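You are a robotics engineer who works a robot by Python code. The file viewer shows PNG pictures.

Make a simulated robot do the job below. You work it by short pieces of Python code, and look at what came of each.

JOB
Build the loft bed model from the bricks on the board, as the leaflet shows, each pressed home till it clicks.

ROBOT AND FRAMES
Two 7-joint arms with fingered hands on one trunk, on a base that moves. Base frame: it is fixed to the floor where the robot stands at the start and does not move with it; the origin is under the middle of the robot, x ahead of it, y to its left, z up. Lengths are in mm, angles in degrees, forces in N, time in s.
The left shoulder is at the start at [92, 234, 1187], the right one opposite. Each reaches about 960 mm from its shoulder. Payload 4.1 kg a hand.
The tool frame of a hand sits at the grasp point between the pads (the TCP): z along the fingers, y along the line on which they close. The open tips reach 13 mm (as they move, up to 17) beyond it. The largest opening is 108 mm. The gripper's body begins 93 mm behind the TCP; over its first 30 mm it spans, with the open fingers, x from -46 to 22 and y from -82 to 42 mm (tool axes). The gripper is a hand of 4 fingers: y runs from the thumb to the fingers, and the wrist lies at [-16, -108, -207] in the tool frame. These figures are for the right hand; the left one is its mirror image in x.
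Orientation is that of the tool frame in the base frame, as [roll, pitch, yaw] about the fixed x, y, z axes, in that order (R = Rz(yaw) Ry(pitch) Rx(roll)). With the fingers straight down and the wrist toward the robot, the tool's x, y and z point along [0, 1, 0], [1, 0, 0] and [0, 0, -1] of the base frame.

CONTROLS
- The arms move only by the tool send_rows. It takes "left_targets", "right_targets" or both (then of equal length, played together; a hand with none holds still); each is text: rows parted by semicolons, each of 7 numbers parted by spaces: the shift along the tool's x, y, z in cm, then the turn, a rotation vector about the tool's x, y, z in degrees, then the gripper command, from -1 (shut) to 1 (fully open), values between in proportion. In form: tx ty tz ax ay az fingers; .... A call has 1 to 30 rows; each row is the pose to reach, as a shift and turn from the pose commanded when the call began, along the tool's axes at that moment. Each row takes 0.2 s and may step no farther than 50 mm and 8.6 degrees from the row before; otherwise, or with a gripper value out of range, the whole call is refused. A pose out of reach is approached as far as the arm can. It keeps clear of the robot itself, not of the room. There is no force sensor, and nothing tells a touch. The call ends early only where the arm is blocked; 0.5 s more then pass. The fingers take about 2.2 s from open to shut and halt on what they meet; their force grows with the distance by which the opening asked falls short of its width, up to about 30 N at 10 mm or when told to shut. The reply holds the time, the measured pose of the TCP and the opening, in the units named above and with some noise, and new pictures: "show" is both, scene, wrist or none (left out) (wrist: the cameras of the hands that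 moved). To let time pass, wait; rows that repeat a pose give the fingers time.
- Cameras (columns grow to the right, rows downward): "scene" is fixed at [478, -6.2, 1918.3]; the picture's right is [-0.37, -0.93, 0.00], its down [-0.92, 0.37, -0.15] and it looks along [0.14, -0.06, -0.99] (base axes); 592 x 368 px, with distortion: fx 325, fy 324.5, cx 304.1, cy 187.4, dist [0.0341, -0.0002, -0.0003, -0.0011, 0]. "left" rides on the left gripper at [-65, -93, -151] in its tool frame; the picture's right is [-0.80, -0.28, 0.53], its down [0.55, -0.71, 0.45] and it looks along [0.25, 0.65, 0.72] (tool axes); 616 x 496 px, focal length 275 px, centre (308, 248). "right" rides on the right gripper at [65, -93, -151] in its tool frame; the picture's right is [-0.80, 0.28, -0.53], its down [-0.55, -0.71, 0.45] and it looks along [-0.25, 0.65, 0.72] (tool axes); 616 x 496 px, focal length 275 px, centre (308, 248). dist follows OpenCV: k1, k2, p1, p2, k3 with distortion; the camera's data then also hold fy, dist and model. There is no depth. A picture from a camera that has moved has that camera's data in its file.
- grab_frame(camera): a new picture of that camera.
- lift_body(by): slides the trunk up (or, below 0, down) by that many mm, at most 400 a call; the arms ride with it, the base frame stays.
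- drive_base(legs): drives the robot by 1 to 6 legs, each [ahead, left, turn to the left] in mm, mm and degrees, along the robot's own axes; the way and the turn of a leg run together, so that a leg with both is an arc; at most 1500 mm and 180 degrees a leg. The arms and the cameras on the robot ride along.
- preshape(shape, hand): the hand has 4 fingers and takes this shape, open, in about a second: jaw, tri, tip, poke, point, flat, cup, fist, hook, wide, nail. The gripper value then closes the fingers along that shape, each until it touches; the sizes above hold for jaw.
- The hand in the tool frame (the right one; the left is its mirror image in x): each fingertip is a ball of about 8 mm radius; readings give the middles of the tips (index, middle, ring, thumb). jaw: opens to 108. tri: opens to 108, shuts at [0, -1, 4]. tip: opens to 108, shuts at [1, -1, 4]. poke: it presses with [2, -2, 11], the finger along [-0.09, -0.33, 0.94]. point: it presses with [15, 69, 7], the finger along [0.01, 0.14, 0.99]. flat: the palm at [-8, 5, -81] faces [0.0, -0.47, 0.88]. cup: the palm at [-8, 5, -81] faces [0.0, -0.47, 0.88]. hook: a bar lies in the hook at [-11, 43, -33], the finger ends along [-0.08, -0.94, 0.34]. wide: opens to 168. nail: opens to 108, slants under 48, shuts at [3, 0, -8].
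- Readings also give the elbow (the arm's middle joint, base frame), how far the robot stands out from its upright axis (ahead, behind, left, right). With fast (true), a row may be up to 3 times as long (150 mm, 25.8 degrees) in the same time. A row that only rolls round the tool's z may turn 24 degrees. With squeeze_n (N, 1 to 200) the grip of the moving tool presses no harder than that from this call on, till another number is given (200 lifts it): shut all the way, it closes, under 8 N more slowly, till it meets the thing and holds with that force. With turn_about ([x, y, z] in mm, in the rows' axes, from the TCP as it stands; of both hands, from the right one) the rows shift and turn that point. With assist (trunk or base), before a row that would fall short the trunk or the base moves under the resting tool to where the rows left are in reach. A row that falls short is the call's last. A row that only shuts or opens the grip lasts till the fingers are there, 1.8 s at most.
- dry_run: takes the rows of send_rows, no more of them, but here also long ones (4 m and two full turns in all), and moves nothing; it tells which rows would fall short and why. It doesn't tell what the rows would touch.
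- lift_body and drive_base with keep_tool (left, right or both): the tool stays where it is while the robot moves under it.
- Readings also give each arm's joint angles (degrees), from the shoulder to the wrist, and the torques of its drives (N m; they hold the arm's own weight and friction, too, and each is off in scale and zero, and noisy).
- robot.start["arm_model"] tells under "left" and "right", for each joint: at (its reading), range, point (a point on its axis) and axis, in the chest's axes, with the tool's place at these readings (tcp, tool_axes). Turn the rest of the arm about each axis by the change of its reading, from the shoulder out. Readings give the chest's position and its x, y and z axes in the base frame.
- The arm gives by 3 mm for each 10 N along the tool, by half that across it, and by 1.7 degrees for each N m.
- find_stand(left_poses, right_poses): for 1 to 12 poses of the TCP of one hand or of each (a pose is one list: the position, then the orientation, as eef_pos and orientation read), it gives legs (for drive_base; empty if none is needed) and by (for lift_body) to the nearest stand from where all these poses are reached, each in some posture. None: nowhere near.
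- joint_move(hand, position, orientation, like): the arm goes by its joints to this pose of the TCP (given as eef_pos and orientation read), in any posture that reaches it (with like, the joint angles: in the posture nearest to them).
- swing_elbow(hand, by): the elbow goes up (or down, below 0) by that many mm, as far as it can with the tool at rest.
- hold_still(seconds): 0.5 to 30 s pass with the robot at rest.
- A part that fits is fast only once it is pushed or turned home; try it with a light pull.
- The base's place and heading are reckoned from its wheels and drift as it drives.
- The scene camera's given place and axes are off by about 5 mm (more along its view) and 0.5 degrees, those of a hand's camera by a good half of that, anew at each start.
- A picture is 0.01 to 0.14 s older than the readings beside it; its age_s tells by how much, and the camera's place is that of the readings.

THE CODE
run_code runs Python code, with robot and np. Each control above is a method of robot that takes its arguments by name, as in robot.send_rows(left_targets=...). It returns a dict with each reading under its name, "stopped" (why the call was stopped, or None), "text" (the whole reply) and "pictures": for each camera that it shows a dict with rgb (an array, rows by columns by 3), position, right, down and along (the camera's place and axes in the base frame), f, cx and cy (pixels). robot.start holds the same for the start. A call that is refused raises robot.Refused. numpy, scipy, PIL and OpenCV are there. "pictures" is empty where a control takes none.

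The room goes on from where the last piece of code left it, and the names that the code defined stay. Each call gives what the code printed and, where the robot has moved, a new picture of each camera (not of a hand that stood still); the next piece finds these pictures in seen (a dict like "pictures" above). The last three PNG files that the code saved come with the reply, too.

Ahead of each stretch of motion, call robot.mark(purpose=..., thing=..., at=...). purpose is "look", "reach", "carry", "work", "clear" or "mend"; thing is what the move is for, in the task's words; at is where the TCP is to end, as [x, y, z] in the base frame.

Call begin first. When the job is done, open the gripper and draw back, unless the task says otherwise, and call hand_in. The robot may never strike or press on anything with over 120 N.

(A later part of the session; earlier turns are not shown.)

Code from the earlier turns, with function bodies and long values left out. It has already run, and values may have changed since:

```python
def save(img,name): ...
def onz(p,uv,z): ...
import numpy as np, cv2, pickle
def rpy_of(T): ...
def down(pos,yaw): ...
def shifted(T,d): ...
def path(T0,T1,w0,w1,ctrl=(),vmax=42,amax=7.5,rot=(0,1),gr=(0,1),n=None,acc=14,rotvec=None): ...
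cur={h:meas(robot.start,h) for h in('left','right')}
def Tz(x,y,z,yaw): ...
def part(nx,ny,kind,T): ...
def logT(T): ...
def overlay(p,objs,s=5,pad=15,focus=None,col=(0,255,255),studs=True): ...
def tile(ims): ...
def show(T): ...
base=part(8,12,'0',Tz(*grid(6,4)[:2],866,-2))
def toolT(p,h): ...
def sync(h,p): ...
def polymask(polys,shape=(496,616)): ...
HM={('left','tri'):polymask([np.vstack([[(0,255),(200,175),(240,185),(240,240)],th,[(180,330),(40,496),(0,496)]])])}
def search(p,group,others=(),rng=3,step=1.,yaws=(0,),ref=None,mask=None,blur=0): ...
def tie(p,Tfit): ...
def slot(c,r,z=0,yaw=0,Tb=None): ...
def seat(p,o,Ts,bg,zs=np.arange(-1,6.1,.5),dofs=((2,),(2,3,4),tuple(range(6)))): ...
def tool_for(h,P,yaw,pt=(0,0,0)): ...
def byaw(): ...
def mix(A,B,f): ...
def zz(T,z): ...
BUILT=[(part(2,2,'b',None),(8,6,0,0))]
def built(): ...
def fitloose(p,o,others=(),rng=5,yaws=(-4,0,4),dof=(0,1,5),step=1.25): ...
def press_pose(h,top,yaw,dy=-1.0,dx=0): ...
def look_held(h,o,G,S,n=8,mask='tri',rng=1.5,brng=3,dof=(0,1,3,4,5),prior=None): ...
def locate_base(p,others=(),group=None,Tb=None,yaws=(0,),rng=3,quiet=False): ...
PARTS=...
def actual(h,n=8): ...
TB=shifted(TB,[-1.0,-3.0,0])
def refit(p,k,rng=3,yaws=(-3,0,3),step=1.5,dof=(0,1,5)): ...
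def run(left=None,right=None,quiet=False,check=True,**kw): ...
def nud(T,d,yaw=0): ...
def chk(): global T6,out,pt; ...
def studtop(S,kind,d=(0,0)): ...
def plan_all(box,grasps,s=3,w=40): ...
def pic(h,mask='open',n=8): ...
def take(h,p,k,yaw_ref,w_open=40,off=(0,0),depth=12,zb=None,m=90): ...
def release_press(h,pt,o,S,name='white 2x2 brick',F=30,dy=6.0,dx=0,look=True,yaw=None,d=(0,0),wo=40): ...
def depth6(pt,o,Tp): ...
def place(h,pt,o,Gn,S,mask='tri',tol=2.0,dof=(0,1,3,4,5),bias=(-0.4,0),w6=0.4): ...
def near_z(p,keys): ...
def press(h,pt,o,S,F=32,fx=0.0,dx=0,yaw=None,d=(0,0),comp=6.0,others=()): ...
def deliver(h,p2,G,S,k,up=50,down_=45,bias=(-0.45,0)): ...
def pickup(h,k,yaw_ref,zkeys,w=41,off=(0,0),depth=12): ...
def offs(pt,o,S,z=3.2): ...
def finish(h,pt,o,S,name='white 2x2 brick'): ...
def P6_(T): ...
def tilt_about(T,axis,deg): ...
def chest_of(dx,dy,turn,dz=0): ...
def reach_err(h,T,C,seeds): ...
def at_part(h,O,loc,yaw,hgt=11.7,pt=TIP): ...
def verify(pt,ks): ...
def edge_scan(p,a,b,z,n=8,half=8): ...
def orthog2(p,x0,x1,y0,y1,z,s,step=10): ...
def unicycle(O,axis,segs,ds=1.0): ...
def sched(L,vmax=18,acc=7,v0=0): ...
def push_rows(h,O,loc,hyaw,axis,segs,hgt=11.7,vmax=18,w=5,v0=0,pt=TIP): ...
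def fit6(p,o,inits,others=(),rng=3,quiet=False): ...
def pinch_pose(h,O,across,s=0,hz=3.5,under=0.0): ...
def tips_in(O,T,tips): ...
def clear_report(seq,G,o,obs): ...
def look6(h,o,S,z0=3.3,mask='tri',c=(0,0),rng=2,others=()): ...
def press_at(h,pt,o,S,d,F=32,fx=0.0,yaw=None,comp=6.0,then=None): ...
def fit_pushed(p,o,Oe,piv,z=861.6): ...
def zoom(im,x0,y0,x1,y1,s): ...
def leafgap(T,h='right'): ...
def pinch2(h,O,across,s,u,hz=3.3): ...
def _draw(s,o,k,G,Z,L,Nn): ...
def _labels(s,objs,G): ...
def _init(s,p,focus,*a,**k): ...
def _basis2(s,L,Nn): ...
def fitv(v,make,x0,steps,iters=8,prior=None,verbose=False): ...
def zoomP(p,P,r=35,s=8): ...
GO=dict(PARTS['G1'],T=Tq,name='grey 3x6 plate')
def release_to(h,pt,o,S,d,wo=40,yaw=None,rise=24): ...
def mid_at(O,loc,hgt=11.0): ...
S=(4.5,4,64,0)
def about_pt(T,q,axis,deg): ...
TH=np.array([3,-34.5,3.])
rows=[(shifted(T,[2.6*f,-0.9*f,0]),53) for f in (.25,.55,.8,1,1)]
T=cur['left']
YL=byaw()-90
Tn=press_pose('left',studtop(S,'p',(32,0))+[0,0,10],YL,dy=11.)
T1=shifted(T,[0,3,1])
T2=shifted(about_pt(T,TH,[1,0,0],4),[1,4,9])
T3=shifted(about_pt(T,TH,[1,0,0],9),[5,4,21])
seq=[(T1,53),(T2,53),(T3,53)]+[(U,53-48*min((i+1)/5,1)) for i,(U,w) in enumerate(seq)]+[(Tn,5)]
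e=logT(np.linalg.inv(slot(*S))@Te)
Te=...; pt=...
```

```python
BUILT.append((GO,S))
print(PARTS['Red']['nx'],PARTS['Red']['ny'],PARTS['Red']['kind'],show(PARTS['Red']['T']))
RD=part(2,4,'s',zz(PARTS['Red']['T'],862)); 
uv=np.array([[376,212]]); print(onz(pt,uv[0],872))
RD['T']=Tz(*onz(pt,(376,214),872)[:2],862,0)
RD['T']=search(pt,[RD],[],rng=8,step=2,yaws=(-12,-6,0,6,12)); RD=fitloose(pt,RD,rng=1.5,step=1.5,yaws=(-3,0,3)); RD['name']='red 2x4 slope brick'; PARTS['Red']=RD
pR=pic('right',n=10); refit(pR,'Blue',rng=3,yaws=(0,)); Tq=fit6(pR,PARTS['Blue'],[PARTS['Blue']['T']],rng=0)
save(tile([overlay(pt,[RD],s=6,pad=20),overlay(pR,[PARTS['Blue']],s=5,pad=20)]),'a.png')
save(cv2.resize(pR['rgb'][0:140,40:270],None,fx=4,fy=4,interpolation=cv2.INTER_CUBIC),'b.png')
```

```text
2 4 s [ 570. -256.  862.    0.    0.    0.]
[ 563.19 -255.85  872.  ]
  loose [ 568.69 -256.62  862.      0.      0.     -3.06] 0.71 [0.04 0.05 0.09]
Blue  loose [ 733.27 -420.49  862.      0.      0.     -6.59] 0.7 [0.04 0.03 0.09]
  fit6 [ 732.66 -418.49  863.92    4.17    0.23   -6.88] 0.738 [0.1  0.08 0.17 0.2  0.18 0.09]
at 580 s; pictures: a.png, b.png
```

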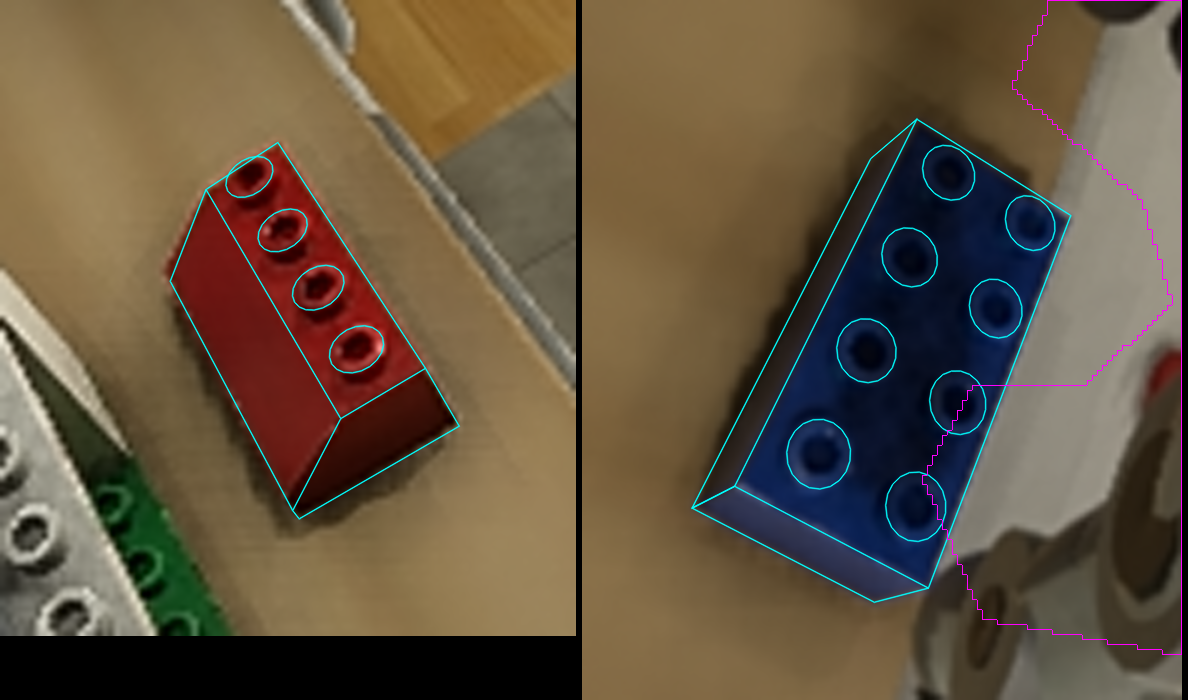

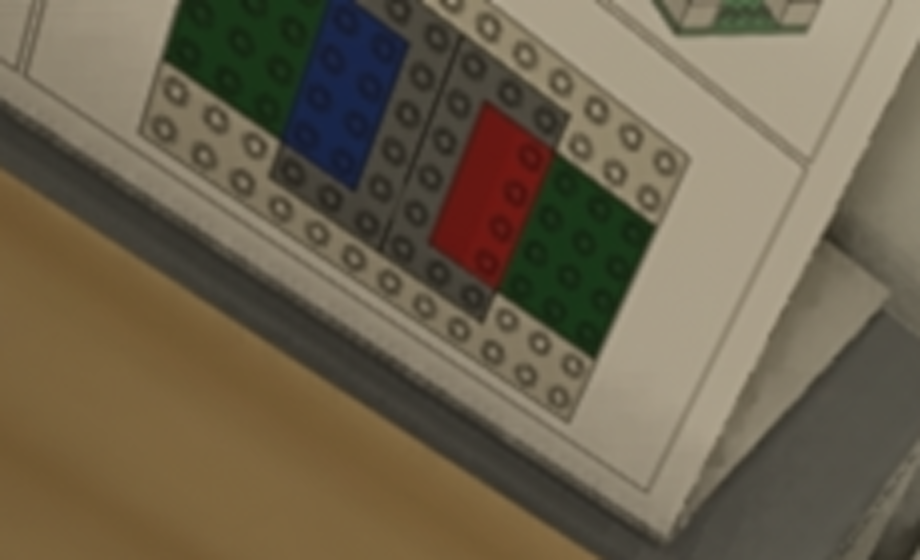

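```python
sync('left',pt); sync('right',pR); BLU=dict(PARTS['Blue'],name='blue 2x4 brick'); print(BLU['nx'],BLU['ny'],BLU['kind'])
T=cur['left']; Tpk=down([650,75,1005],-90)
sl=path(T,Tpk,5,100,ctrl=[T[:3,3]+[0,0,30],T[:3,3]+[3,70,50]],gr=(0.15,1),acc=9,vmax=32)
yaw=rpy_of(BLU['T'])[2]; Tg=tool_for('right',BLU['T'][:3,3]+[0,0,12.5],yaw,(0,0,4)); T=cur['right']
sr=path(T,Tg,76,75,ctrl=[zz(Tg,(T[2,3]*2+Tg[2,3])/3)[:3,3]],vmax=12,acc=6,rot=(0,.6),n=len(sl)); print(len(sl),len(sr))
robot.mark(purpose='reach',thing='blue 2x4 brick',at=list(Tg[:3,3]))
r=run(left=sl,right=sr,squeeze_n=15)
pR=pic('right',n=10); Tq=fitloose(pR,BLU,rng=1.5,step=1.5,yaws=(0,))['T']; print(tips_in(Tq,toolT(pR,'right'),pR['tips']))
Tq6=fit6(pR,BLU,[Tq],rng=0); print(tips_in(Tq6,toolT(pR,'right'),pR['tips']))
save(overlay(pR,[dict(BLU,T=Tq)],s=5,pad=30),'a.png')
```

```text
4 2 b
11 11
left t 583.8 [649.9, 74.3, 1004.2] [-179.9, 0.0, 0.2] m-cmd [-0.1 -0.7 -0.8] [0.1 0.  0.2] m-raw [-0.2  1.1 -1. ] chest z 1161.7 w 100.8 tips [[-10.0, 57.5, 3.7], [8.8, 57.3, 3.4], [6.6, -58.0, 2.9]] 
right t 583.8 [733.5, -420.1, 877.6] [-179.8, 0.0, 83.5] m-cmd [ 0.2  0.4 -0.9] [0.  0.2 0.1] m-raw [-0.8  0.4  0.1] chest z 1161.7 w 75.6 tips [[9.1, 45.0, 3.4], [-8.5, 44.4, 3.7], [-5.0, -46.5, 2.1]] 
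  loose [ 732.98 -419.04  862.      0.      0.     -5.79] 0.46 [0.08 0.08 0.23]
[[46.0, 7.5, 12.0], [45.2, -10.1, 11.7], [-45.7, -5.5, 13.7]]
  fit6 [ 733.19 -417.59  861.09    5.74    0.03   -5.91] 0.663 [0.16 0.1  0.3  0.21 0.36 0.2 ]
[[45.9, 7.4, 12.3], [45.1, -10.2, 13.8], [-45.7, -5.6, 15.2]]
at 584 s; pictures: scene, right, left, a.png
```

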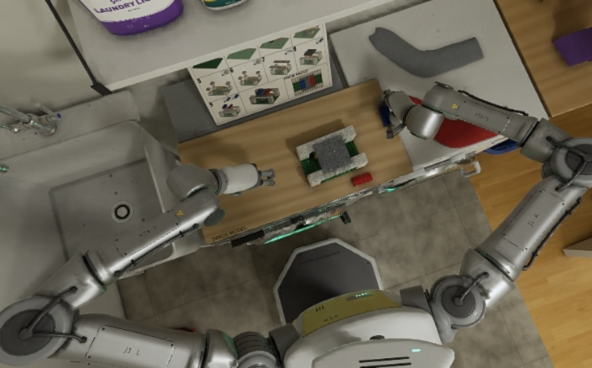

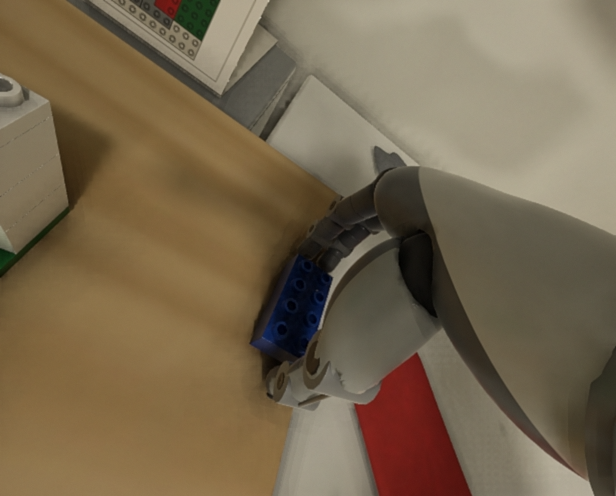

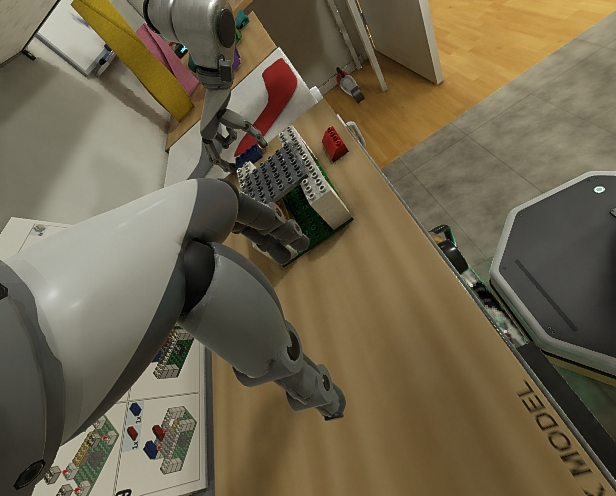

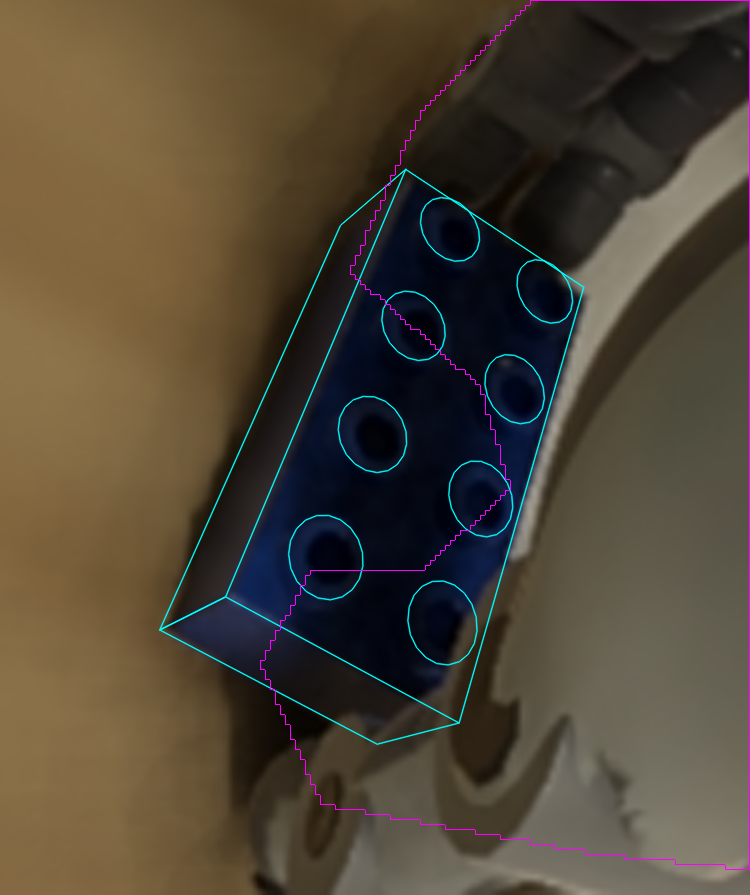

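```python
T=shifted(cur['right'],[0.2,1.6,0])
r=run(right=[(T,72),(T,50)],squeeze_n=15)
pR=pic('right',n=24)
def gam(p,g=0.5): q=dict(p); q['avg']=(255*(np.clip(p['avg'],0,255)/255)**g).astype(np.float32); return q
q=gam(pR); c=q['avg'][225:420,220:400]; im=np.clip(cv2.resize(c,None,fx=5,fy=5,interpolation=cv2.INTER_CUBIC)*1.3,0,255).astype(np.uint8).copy()
for u in range(220,400,20): cv2.putText(im,str(u),((u-220)*5,12),0,0.4,(255,255,0),1); cv2.line(im,((u-220)*5,14),((u-220)*5,24),(255,255,0),1)
for v_ in range(240,420,20): cv2.putText(im,str(v_),(0,(v_-225)*5),0,0.4,(255,255,0),1); cv2.line(im,(26,(v_-225)*5),(36,(v_-225)*5),(255,255,0),1)
save(im,'a.png'); print(pR['tips'])
```

```text
right t 585.5 [733.8, -419.2, 877.8] [-179.8, 0.0, 83.5] m-cmd [ 0.3 -0.3 -0.7] [0.  0.2 0.1] m-raw [-0.7 -0.3  0.3] chest z 1161.8 w 57.5 tips [[9.4, 35.9, 4.1], [-8.9, 36.5, 3.8], [-4.1, -38.4, 2.5]] 
[[  9.4  35.9   4.1]
 [ -8.9  36.5   3.8]
 [-27.   -8.1 -65.5]
 [ -4.1 -38.4   2.5]]
at 585 s; pictures: scene, right, a.png
```

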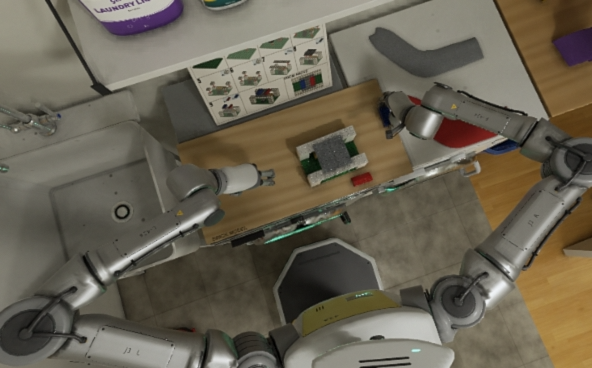

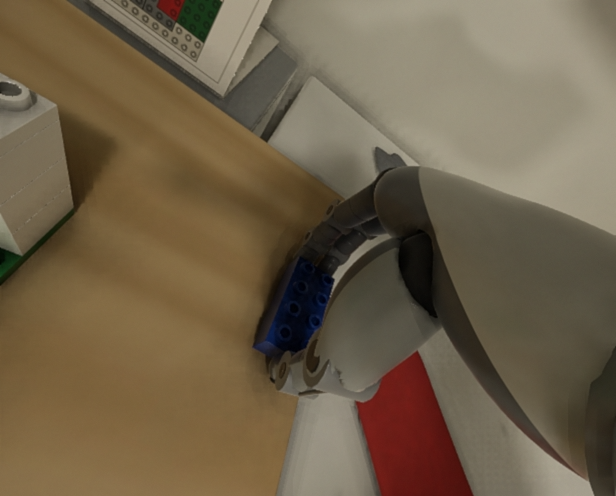

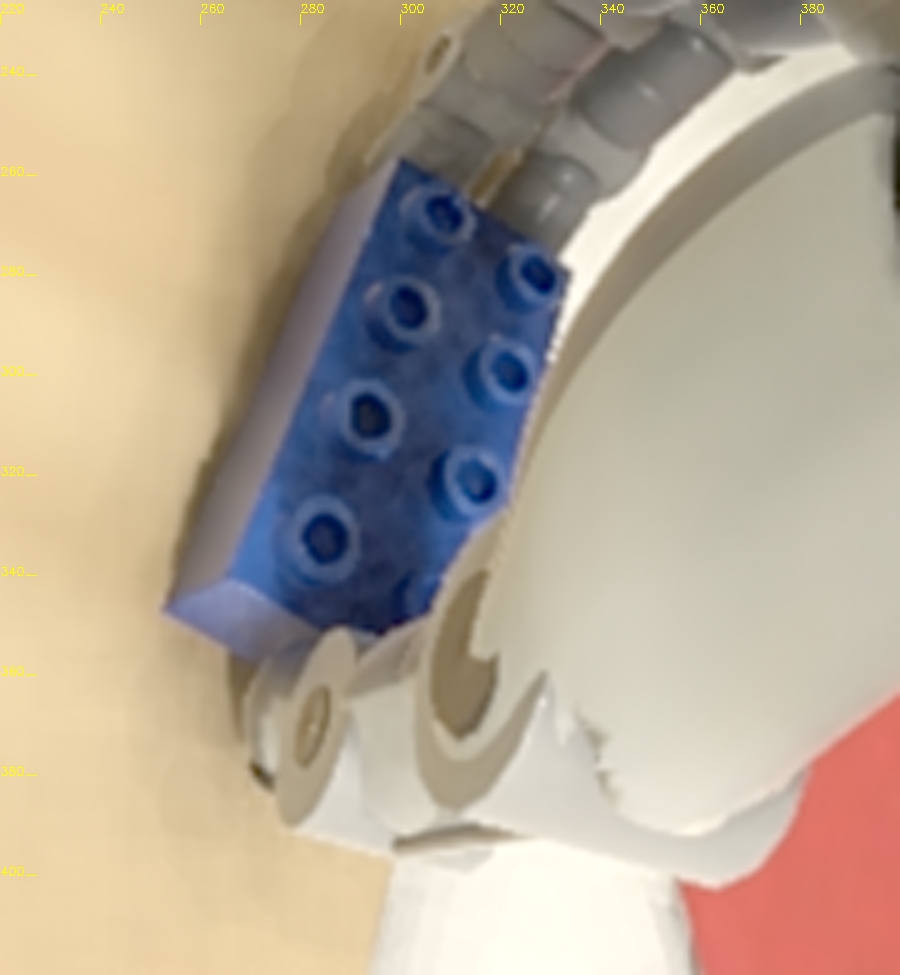

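```python
m=HM['right','tri'].copy(); m[240:400,245:345]=0
m|=polymask([np.array([(293,257),(300,255),(335,277),(350,255),(370,235),(380,170),(330,195),(300,230)]),np.array([(267,360),(282,352),(288,348),(296,350),(304,346),(308,332),(320,323),(326,303),(336,281),(352,260),(400,230),(440,330),(385,385),(365,405),(296,399),(275,392),(267,375)])])
HM['right','long']=m; q=gam(pR); q['hand']=m; Tt=toolT(pR,'right')
Tq=fitloose(q,dict(BLU,T=Tq),rng=3,step=1,yaws=(-2,0,2))['T']; print('G3',show(np.linalg.inv(Tt)@Tq),tips_in(Tq,Tt,pR['tips']))
Tq6=fit6(q,BLU,[Tq],rng=0); print('G6',show(np.linalg.inv(Tt)@Tq6),tips_in(Tq6,Tt,pR['tips']))
save(tile([overlay(q,[dict(BLU,T=Tq)],s=5,pad=20),overlay(q,[dict(BLU,T=Tq6)],s=5,pad=20)]),'a.png')
```

```text
loose [ 731.78 -420.72  862.      0.      0.     -5.96] 0.67 [0.04 0.03 0.08]
G3 [  -2.06   -1.37   16.2  -179.96    0.22   89.52] [[37.4, 11.2, 11.9], [37.9, -7.1, 12.3], [-37.0, -1.7, 13.8]]
  fit6 [ 731.67 -420.44  861.57    1.04    0.8    -6.18] 0.698 [0.13 0.1  0.16 0.2  0.17 0.09]
G6 [  -1.8    -1.51   16.63 -178.92   -0.58   89.74] [[37.3, 11.3, 12.7], [37.8, -7.0, 13.4], [-37.0, -1.9, 13.8]]
at 585 s; pictures: a.png
```

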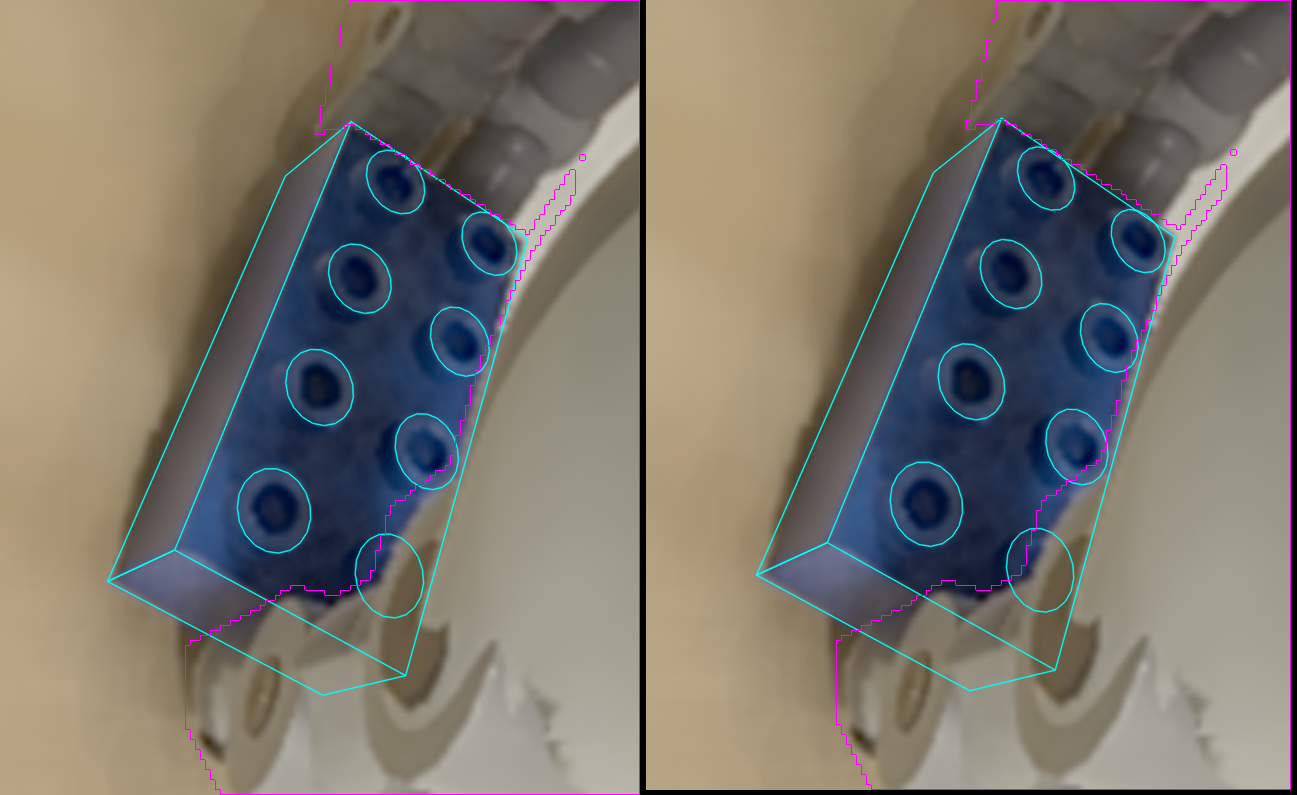

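```python
if 'actual0' not in globals(): actual0=actual
def actual(h,n=8): return gam(actual0(h,max(n,16)),0.6)
G=np.linalg.inv(Tt)@Tq; G[2,3]+=0.1; S=(4,4,70.4,0); sync('right',pR); T=cur['right']
Th=slot(*S)@Tz(0,0,13,0)@np.linalg.inv(G); print(show(Th))
seq=path(T,Th,50,50,ctrl=[T[:3,3]+[0,0,85],T[:3,3]+[-15,60,135],Th[:3,3]+[3,-30,45],Th[:3,3]+[0,0,25]],rot=(0.1,0.9),acc=10,vmax=40)
print(len(seq),clear_report(seq,G,BLU,built()))
robot.mark(purpose='carry',thing='blue 2x4 brick',at=list((slot(*S)@np.linalg.inv(G))[:3,3]))
assert all(d>12 or z>948 for d,z in clear_report(seq,G,BLU,built()))
r=run(right=seq); PARTS.pop('Blue')
pt,Tp,Gn=look_held('right',BLU,G,S,mask='long',brng=3,rng=1.5); G6=depth6(pt,BLU,Tp); verify(pt,[18,19])
save(overlay(pt,built()[18:]+[dict(BLU,T=Tp)],s=4,pad=30),'a.png')
```

```text
[ 671.14 -155.04  966.69 -179.78    0.04   89.6 ]
13 [(116, 867), (115, 881), (109, 904), (91, 932), (62, 954), (29, 969), (-7, 977), (-12, 982), (-14, 981), (-18, 976), (-15, 967), (-16, 955), (-16, 950)]
right t 589.3 [672.3, -153.8, 964.8] [180.0, 0.2, 89.1] m-cmd [ 1.2  1.2 -1.9] [-0.2 -0.2 -0.5] m-raw [-1.1  0.8 -0.5] chest z 1160.1 w 56.6 tips [[9.4, 35.9, 4.1], [-8.9, 35.2, 4.9], [-5.0, -38.6, 3.0]] 
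base [ 668.24 -189.88  862.01    0.02    0.17    0.03] 0.822
tool [ 672.   -153.96  965.09  179.84    0.25   89.12] tool-cmd [ 0.86  1.08 -1.6 ]
part 0.79 in tool [  -1.86   -2.07   16.3  -179.53   -1.03   89.75] ycue -0.32
ERR [ 1.73  2.02 11.39  0.23  0.87 -0.67]  with old G [ 2.42  1.82 11.4  -0.22 -0.38 -0.43]
  6dof in tool [  -2.04   -1.54   16.95 -179.4    -0.61   89.59] 0.789 ycue 0.13
(7.5, 4, 64, 0)  seat (2,) [ 0.   -0.   -0.08  0.    0.   -0.  ] 0.795 [0.05]
  seat (2, 3, 4) [ 0.   -0.   -0.65  0.15  0.71  0.  ] 0.809 [0.15 0.14 0.18]
(4.5, 4, 64, 0)  seat (2,) [ 0.    0.   -0.94  0.    0.   -0.  ] 0.321 [0.16]
  seat (2, 3, 4) [ 0.    0.   -0.75 -0.65  1.01 -0.  ] 0.328 [0.23 0.45 0.28]
at 589 s; pictures: scene, right, a.png
```

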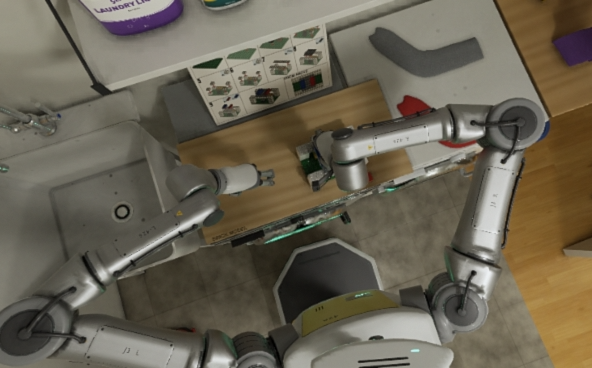

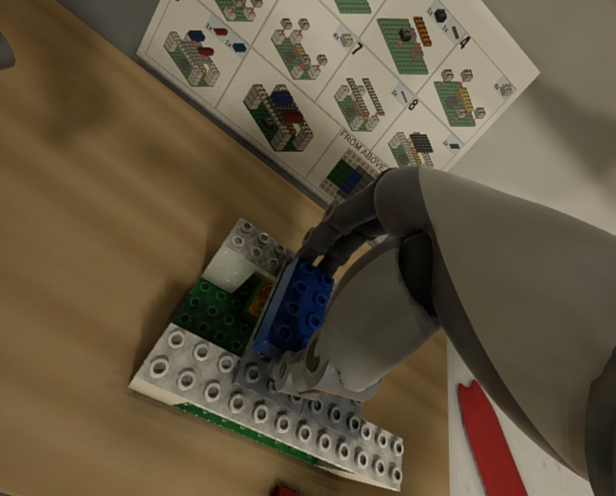

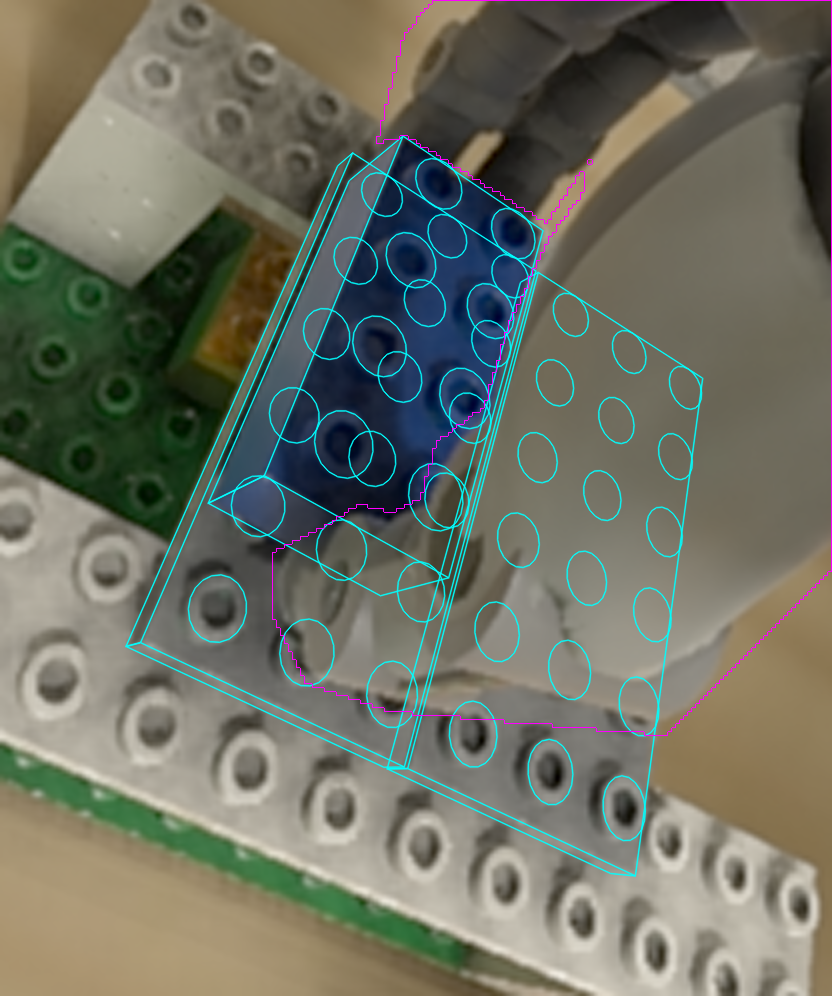

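```python
Gm=mix(Gn,G6,0.4)
pt,Tp,Gm,out=place('right',pt,BLU,Gm,S,mask='long',bias=(-0.2,0))
if out is not None: pt,Te=look6('right',BLU,S,mask='long',rng=1)
```

```text
right t 590.6 [672.2, -156.7, 961.7] [179.4, 0.7, 90.0] m-cmd [ 1.9 -1.3  1.5] [-0.2  0.3  0.3] m-raw [ 0.5 -0.7  1.3] chest z 1160.1 w 56.6 tips [[9.4, 35.9, 4.1], [-8.9, 35.2, 4.9], [-5.0, -38.6, 3.0]] 
base [ 668.97 -190.6   862.53   -0.14    0.12    0.26] 0.818
tool [ 671.07 -156.33  960.36  179.31    0.52   89.97] tool-cmd [ 0.8  -0.89  0.18]
part 0.78 in tool [  -1.94   -1.78   16.56 -179.49   -0.67   89.63] ycue -0.1
ERR [ 0.68  0.18  6.39 -0.02 -0.01  0.07]  with old G [0.6  0.19 6.39 0.   0.18 0.02]
  6dof in tool [  -1.95   -1.72   16.67 -179.42   -0.64   89.62] 0.781 ycue -0.05
right t 591.9 [670.7, -155.6, 958.7] [179.4, 0.7, 90.0] m-cmd [0.3 0.9 4.2] [-0.2  0.1  0.1] m-raw [-0.3  0.6  4.2] chest z 1160.2 w 56.8 tips [[8.6, 34.9, 3.3], [-8.9, 35.2, 4.9], [-5.0, -38.6, 3.0]] 
force [ 0.4  0.1 -5. ]
base [ 668.72 -190.38  863.16   -0.01    0.26    0.1 ] 0.811
tool [ 670.13 -156.01  957.32  179.13    0.62   89.92]
   [ 2.06 -0.76  1.    0.2  -1.53  0.55] 0.778 in tool [-2.9  0.3 19. ] ycue 1.92
   [ 0.87 -0.25  2.5   0.04 -0.78  0.33] 0.8 in tool [-2.4 -0.9 17.4] ycue 0.94
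   [-0.45  0.28  4.1  -0.08  0.09  0.01] 0.784 in tool [-1.9 -2.2 15.8] ycue -0.18
base [ 668.72 -190.38  863.16   -0.01    0.26    0.1 ] 0.815
tool [ 670.12 -156.01  957.32  179.13    0.62   89.92] | part [ 0.23 -0.09  3.28 -0.2  -0.33  0.15] 0.795 in tool [  -2.28   -1.48   16.65 -179.58   -0.53   89.67]
at 592 s; pictures: scene, right, a.png
```

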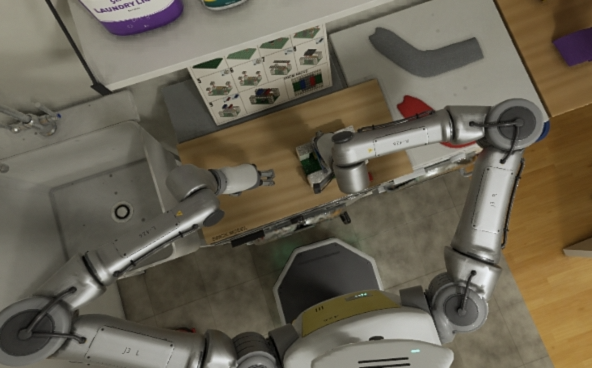

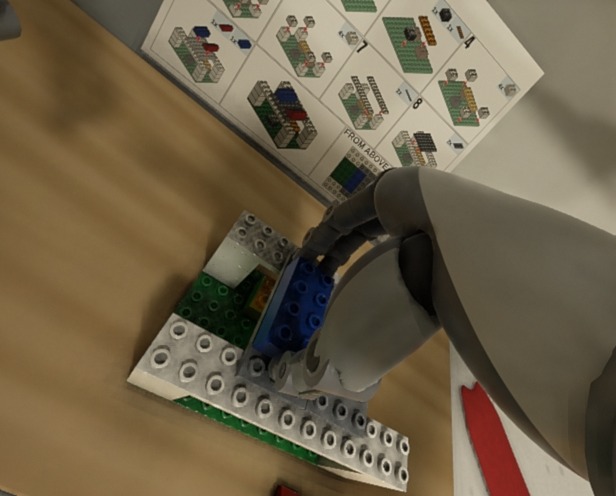

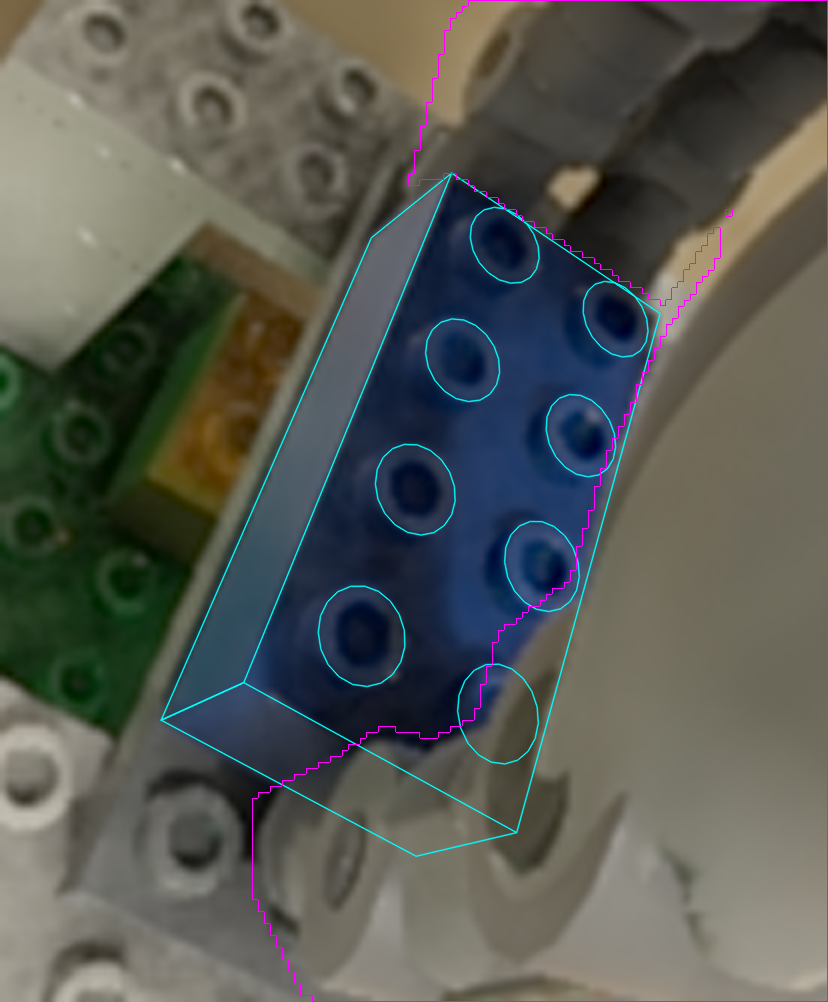

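```python
r=release_to('right',pt,BLU,S,(22,0),wo=73)
pt,Te=look6('right',BLU,S,mask='press',rng=1); print(pt['tips'].tolist()); e=offs(pt,BLU,S,3.2)
save(overlay(pt,[dict(BLU,T=Te)],s=5,pad=30),'a.png')
```

```text
right t 597.4 [678.7, -158.7, 980.5] [-179.7, -0.1, 90.0] m-cmd [-1.  -0.3 -1.7] [ 0.1  0.3 -0.1] m-raw [-2.  -0.1  0.2] chest z 1160.1 w 4.7 tips [[9.7, 9.8, 4.7], [-9.7, 9.3, 3.7], [0.7, -11.5, 3.4]] 
base [ 667.44 -190.12  862.29   -0.01    0.21    0.14] 0.825
tool [ 677.77 -158.05  980.16 -179.93   -0.09   90.  ] | part [ 0.1  -0.19  3.26 -0.53 -0.15 -0.09] 0.726 in tool [ -0.32 -10.26  39.52 179.39   0.22  89.94]
[[9.7, 9.8, 4.7], [-9.7, 9.3, 3.7], [-27.2, -8.1, -59.5], [0.7, -11.5, 3.4]]
  at z 3.2 [ 0.14 -0.19  3.2  -0.48 -0.18 -0.07] 0.726
at 597 s; pictures: scene, right, a.png
```

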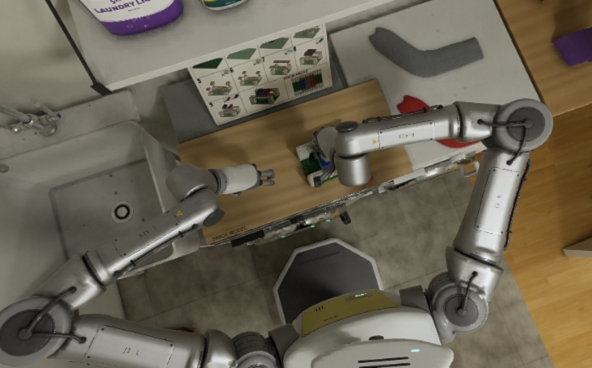

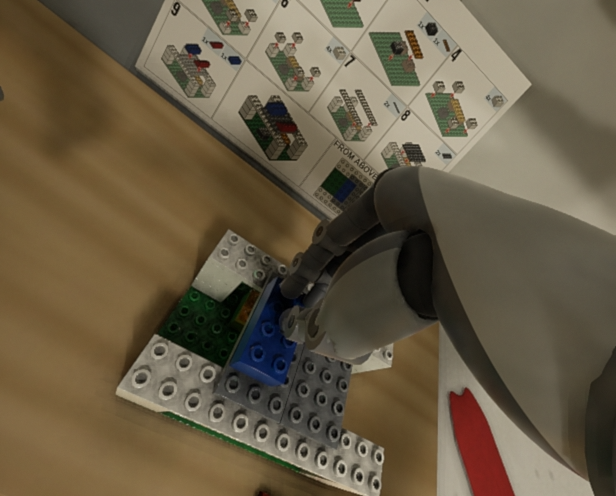

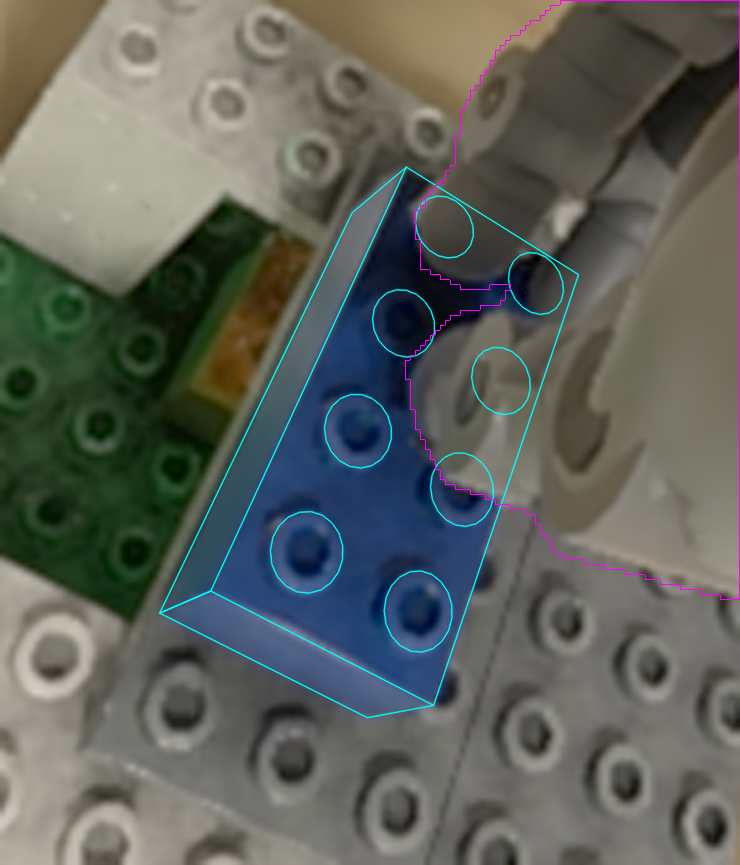

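```python
r=press_at('right',pt,BLU,S,(22,0),F=36,then=(-22,0))
pt,Te=look6('right',BLU,S,z0=1.6,mask='press',rng=1); o3=seat(pt,BLU,slot(*S),[base]+built())
save(overlay(pt,[dict(BLU,T=Te)],s=5,pad=30),'a.png')
```

```text
right t 600.1 [674.6, -158.6, 978.5] [-179.8, -0.1, 90.0] m-cmd [ 1.  -0.5 -0.2] [ 0.1  0.2 -0.1] m-raw [-1.9  0.  -0.4] chest z 1160.0 w 4.6 tips [[9.5, 11.4, 4.4], [-9.3, 9.8, 5.8], [0.7, -11.5, 3.4]] 
right t 601.3 [636.5, -159.6, 982.6] [-179.8, -0.1, 90.0] m-cmd [ 2.6 -1.4  1.4] [ 0.1  0.2 -0.1] m-raw [-0.3 -0.8  1. ] chest z 1160.1 w 4.9 tips [[9.4, 9.5, 4.3], [-9.3, 9.8, 5.8], [0.7, -11.5, 3.4]] 
base [ 667.37 -189.9   862.72   -0.      0.22    0.34] 0.824
tool [ 635.11 -158.64  981.85 -179.95   -0.12   90.03] | part [ 0.93 -0.68  1.19 -0.94  2.85  0.23] 0.797 in tool [ -0.04  33.04  43.22 178.95  -2.8   89.49]
  seat (2,) [-0.    0.    3.81  0.    0.   -0.  ] 0.703 [0.17]
  seat (2, 3, 4) [-0.    0.    2.67 -0.15  3.02 -0.  ] 0.799 [0.18 0.16 0.19]
  seat (0, 1, 2, 3, 4, 5) [-0.42 -0.18  2.71 -0.63  3.64 -0.03] 0.807 [0.3  0.15 0.38 0.4  0.26 0.15]
at 601 s; pictures: scene, right, a.png
```

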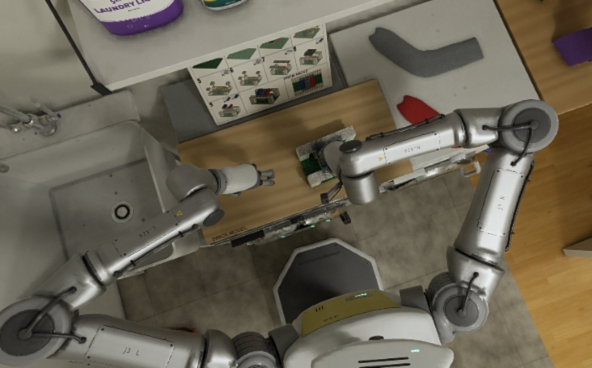

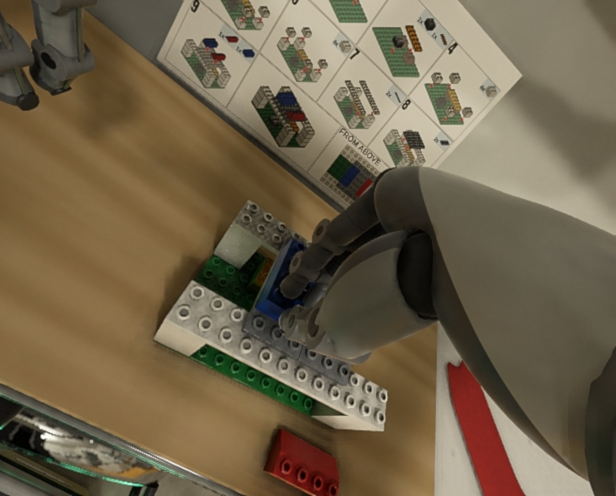

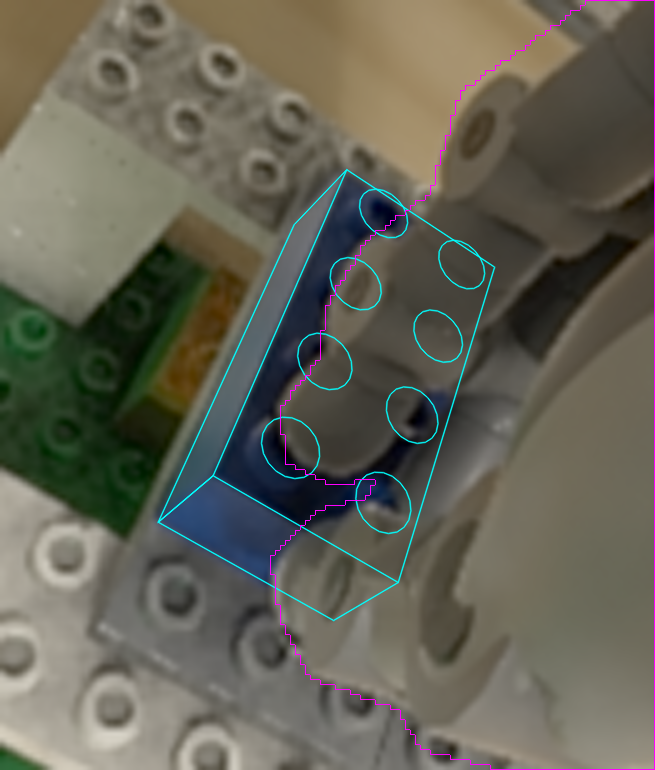

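```python
r=press_at('right',pt,BLU,S,(-22,0),F=36)
pt,Te=look6('right',BLU,S,z0=0.5,mask='press',rng=1); o3=seat(pt,BLU,slot(*S),[base]+built())
save(tile([overlay(pt,[dict(BLU,T=slot(*S))],s=6,pad=20),zoomP(pt,slot(*S)@[-8,16,0,1],r=50,s=6)]),'a.png')
```

```text
right t 603.9 [630.2, -157.7, 979.0] [-180.0, 0.1, 90.4] m-cmd [0.7 0.5 0.3] [-0.1 -0.   0.1] m-raw [-0.9  0.6  0.5] chest z 1160.6 w 4.8 tips [[10.7, 12.9, 5.9], [-8.7, 12.5, 5.0], [0.7, -11.5, 3.4]] 
base [ 666.88 -189.34  862.32   -0.02    0.15    0.28] 0.834
tool [ 628.79 -157.79  978.25  179.97    0.03   90.38] | part [-0.27 -0.17  1.35 -0.56 -0.46  0.05] 0.814 in tool [  0.04  37.64  39.52 179.47   0.43  90.05]
  seat (2,) [0.   0.   0.93 0.   0.   0.  ] 0.802 [0.11]
  seat (2, 3, 4) [ 0.    0.    0.81  0.24 -0.45  0.  ] 0.809 [0.16 0.16 0.22]
  seat (0, 1, 2, 3, 4, 5) [ 0.69 -0.52  0.17 -0.66 -0.91  0.12] 0.811 [0.27 0.17 0.33 0.45 0.28 0.13]
at 604 s; pictures: scene, right, a.png
```

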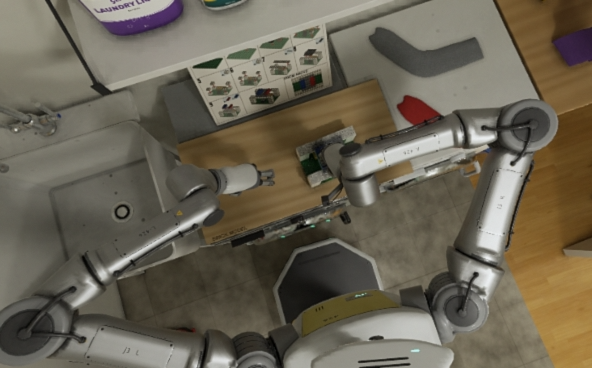

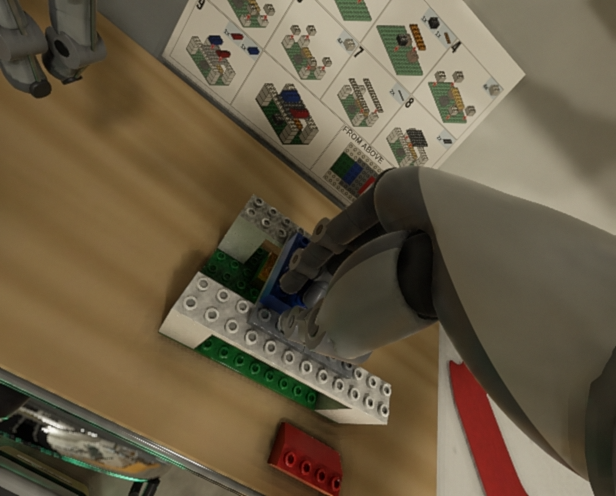

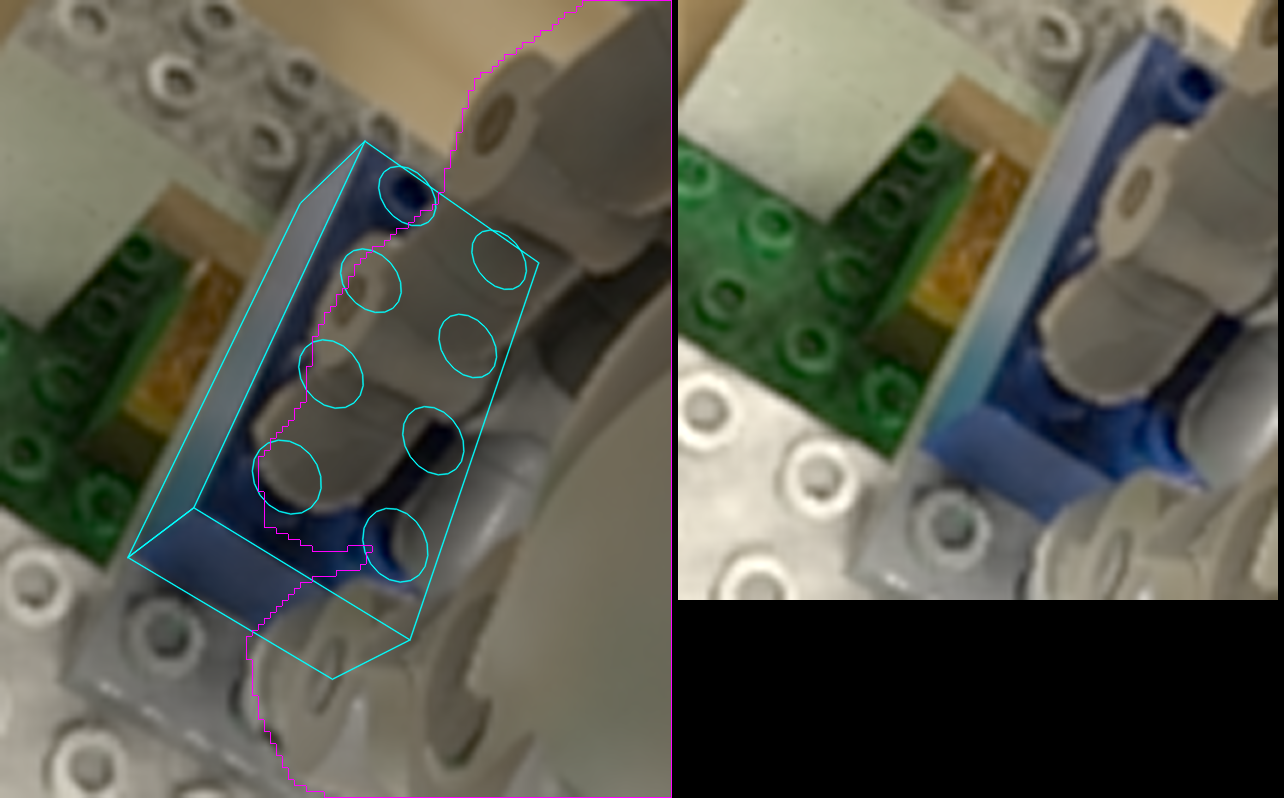

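```python
pL=actual('left',24); x0,y0=225,110
c=pL['avg'][y0:y0+130,x0:x0+150]; im=np.clip(cv2.resize(c,None,fx=7,fy=7,interpolation=cv2.INTER_CUBIC),0,255).astype(np.uint8).copy()
for u in range(230,375,20): cv2.putText(im,str(u),((u-x0)*7,12),0,0.4,(255,255,0),1); cv2.line(im,((u-x0)*7,14),((u-x0)*7,24),(255,255,0),1)
for v_ in range(120,240,20): cv2.putText(im,str(v_),(0,(v_-y0)*7),0,0.4,(255,255,0),1); cv2.line(im,(26,(v_-y0)*7),(36,(v_-y0)*7),(255,255,0),1)
save(im,'a.png')
```

```text
at 604 s; pictures: a.png
```

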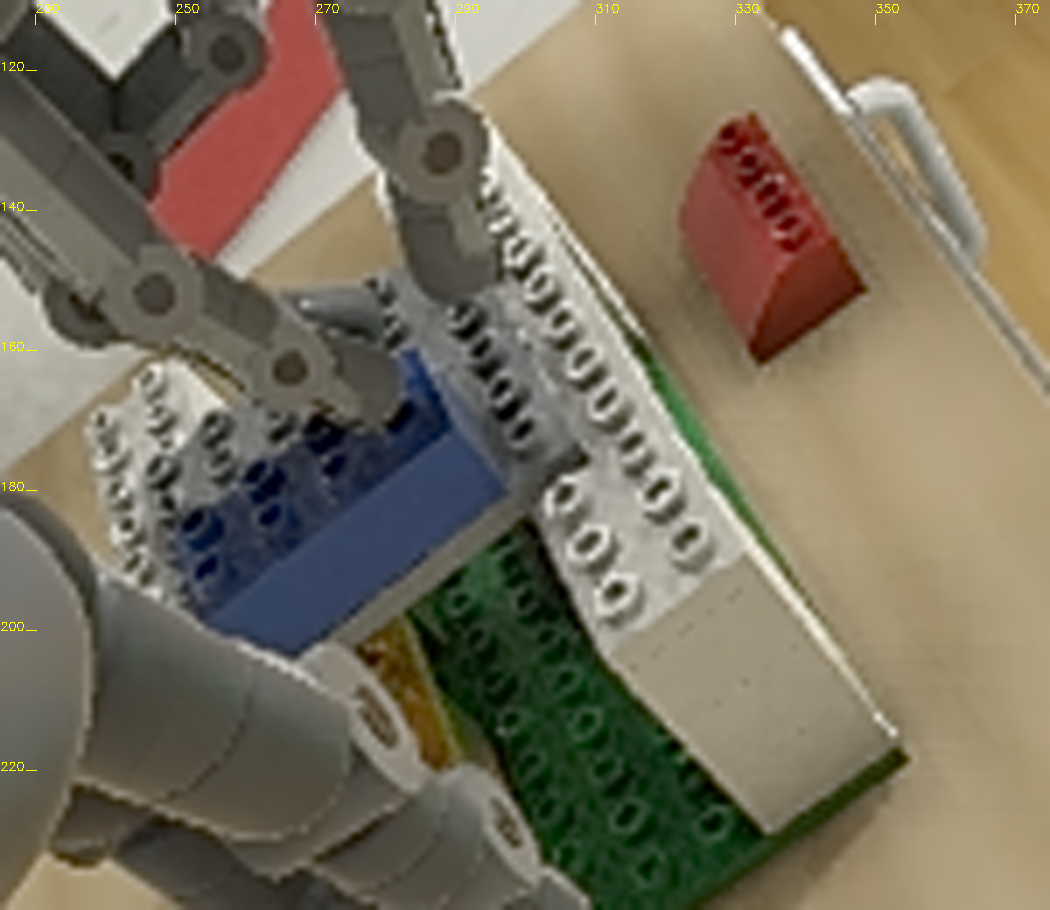

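```python
LH=[np.array([(0,150),(225,178),(240,190),(255,199),(268,203),(276,201),(288,217),(296,219),(303,233),(314,245),(320,270),(0,400)])]
RH=[np.array([(200,100),(296,100),(297,150),(290,155),(283,152),(284,171),(274,173),(260,168),(250,160),(228,160)])]
pL['hand']=polymask(LH+RH); TBk=TB.copy()
Tf=locate_base(pL,[],built()+[dict(BLU,T=slot(*S))],rng=3); ptL=tie(pL,Tf)
o3=seat(ptL,BLU,slot(*S),[base]+built(),dofs=((2,),(2,4)))
BUILT.append((BLU,S)); verify(ptL,[19,17])
save(overlay(ptL,built()[17:],s=7,pad=8,studs=False),'a.png')
```

```text
base [ 668.98 -187.9   861.7     0.05    0.03    0.34] 0.817
  seat (2,) [0.   0.   0.42 0.   0.   0.  ] 0.822 [0.09]
  seat (2, 4) [ 0.    0.    0.42  0.   -0.73  0.  ] 0.833 [0.09 0.19]
(4.5, 4, 64, 0)  seat (2,) [ 0.   -0.    0.05  0.    0.    0.  ] 0.793 [0.08]
  seat (2, 3, 4) [ 0.   -0.    0.08 -0.23  0.09  0.  ] 0.793 [0.13 0.19 0.18]
(6, 1, 57.6, 0)  seat (2,) [-0.    0.    0.02  0.    0.    0.  ] 0.845 [0.05]
  seat (2, 3, 4) [-0.    0.   -0.03  0.06  0.08  0.  ] 0.846 [0.07 0.05 0.11]
at 604 s; pictures: a.png
```

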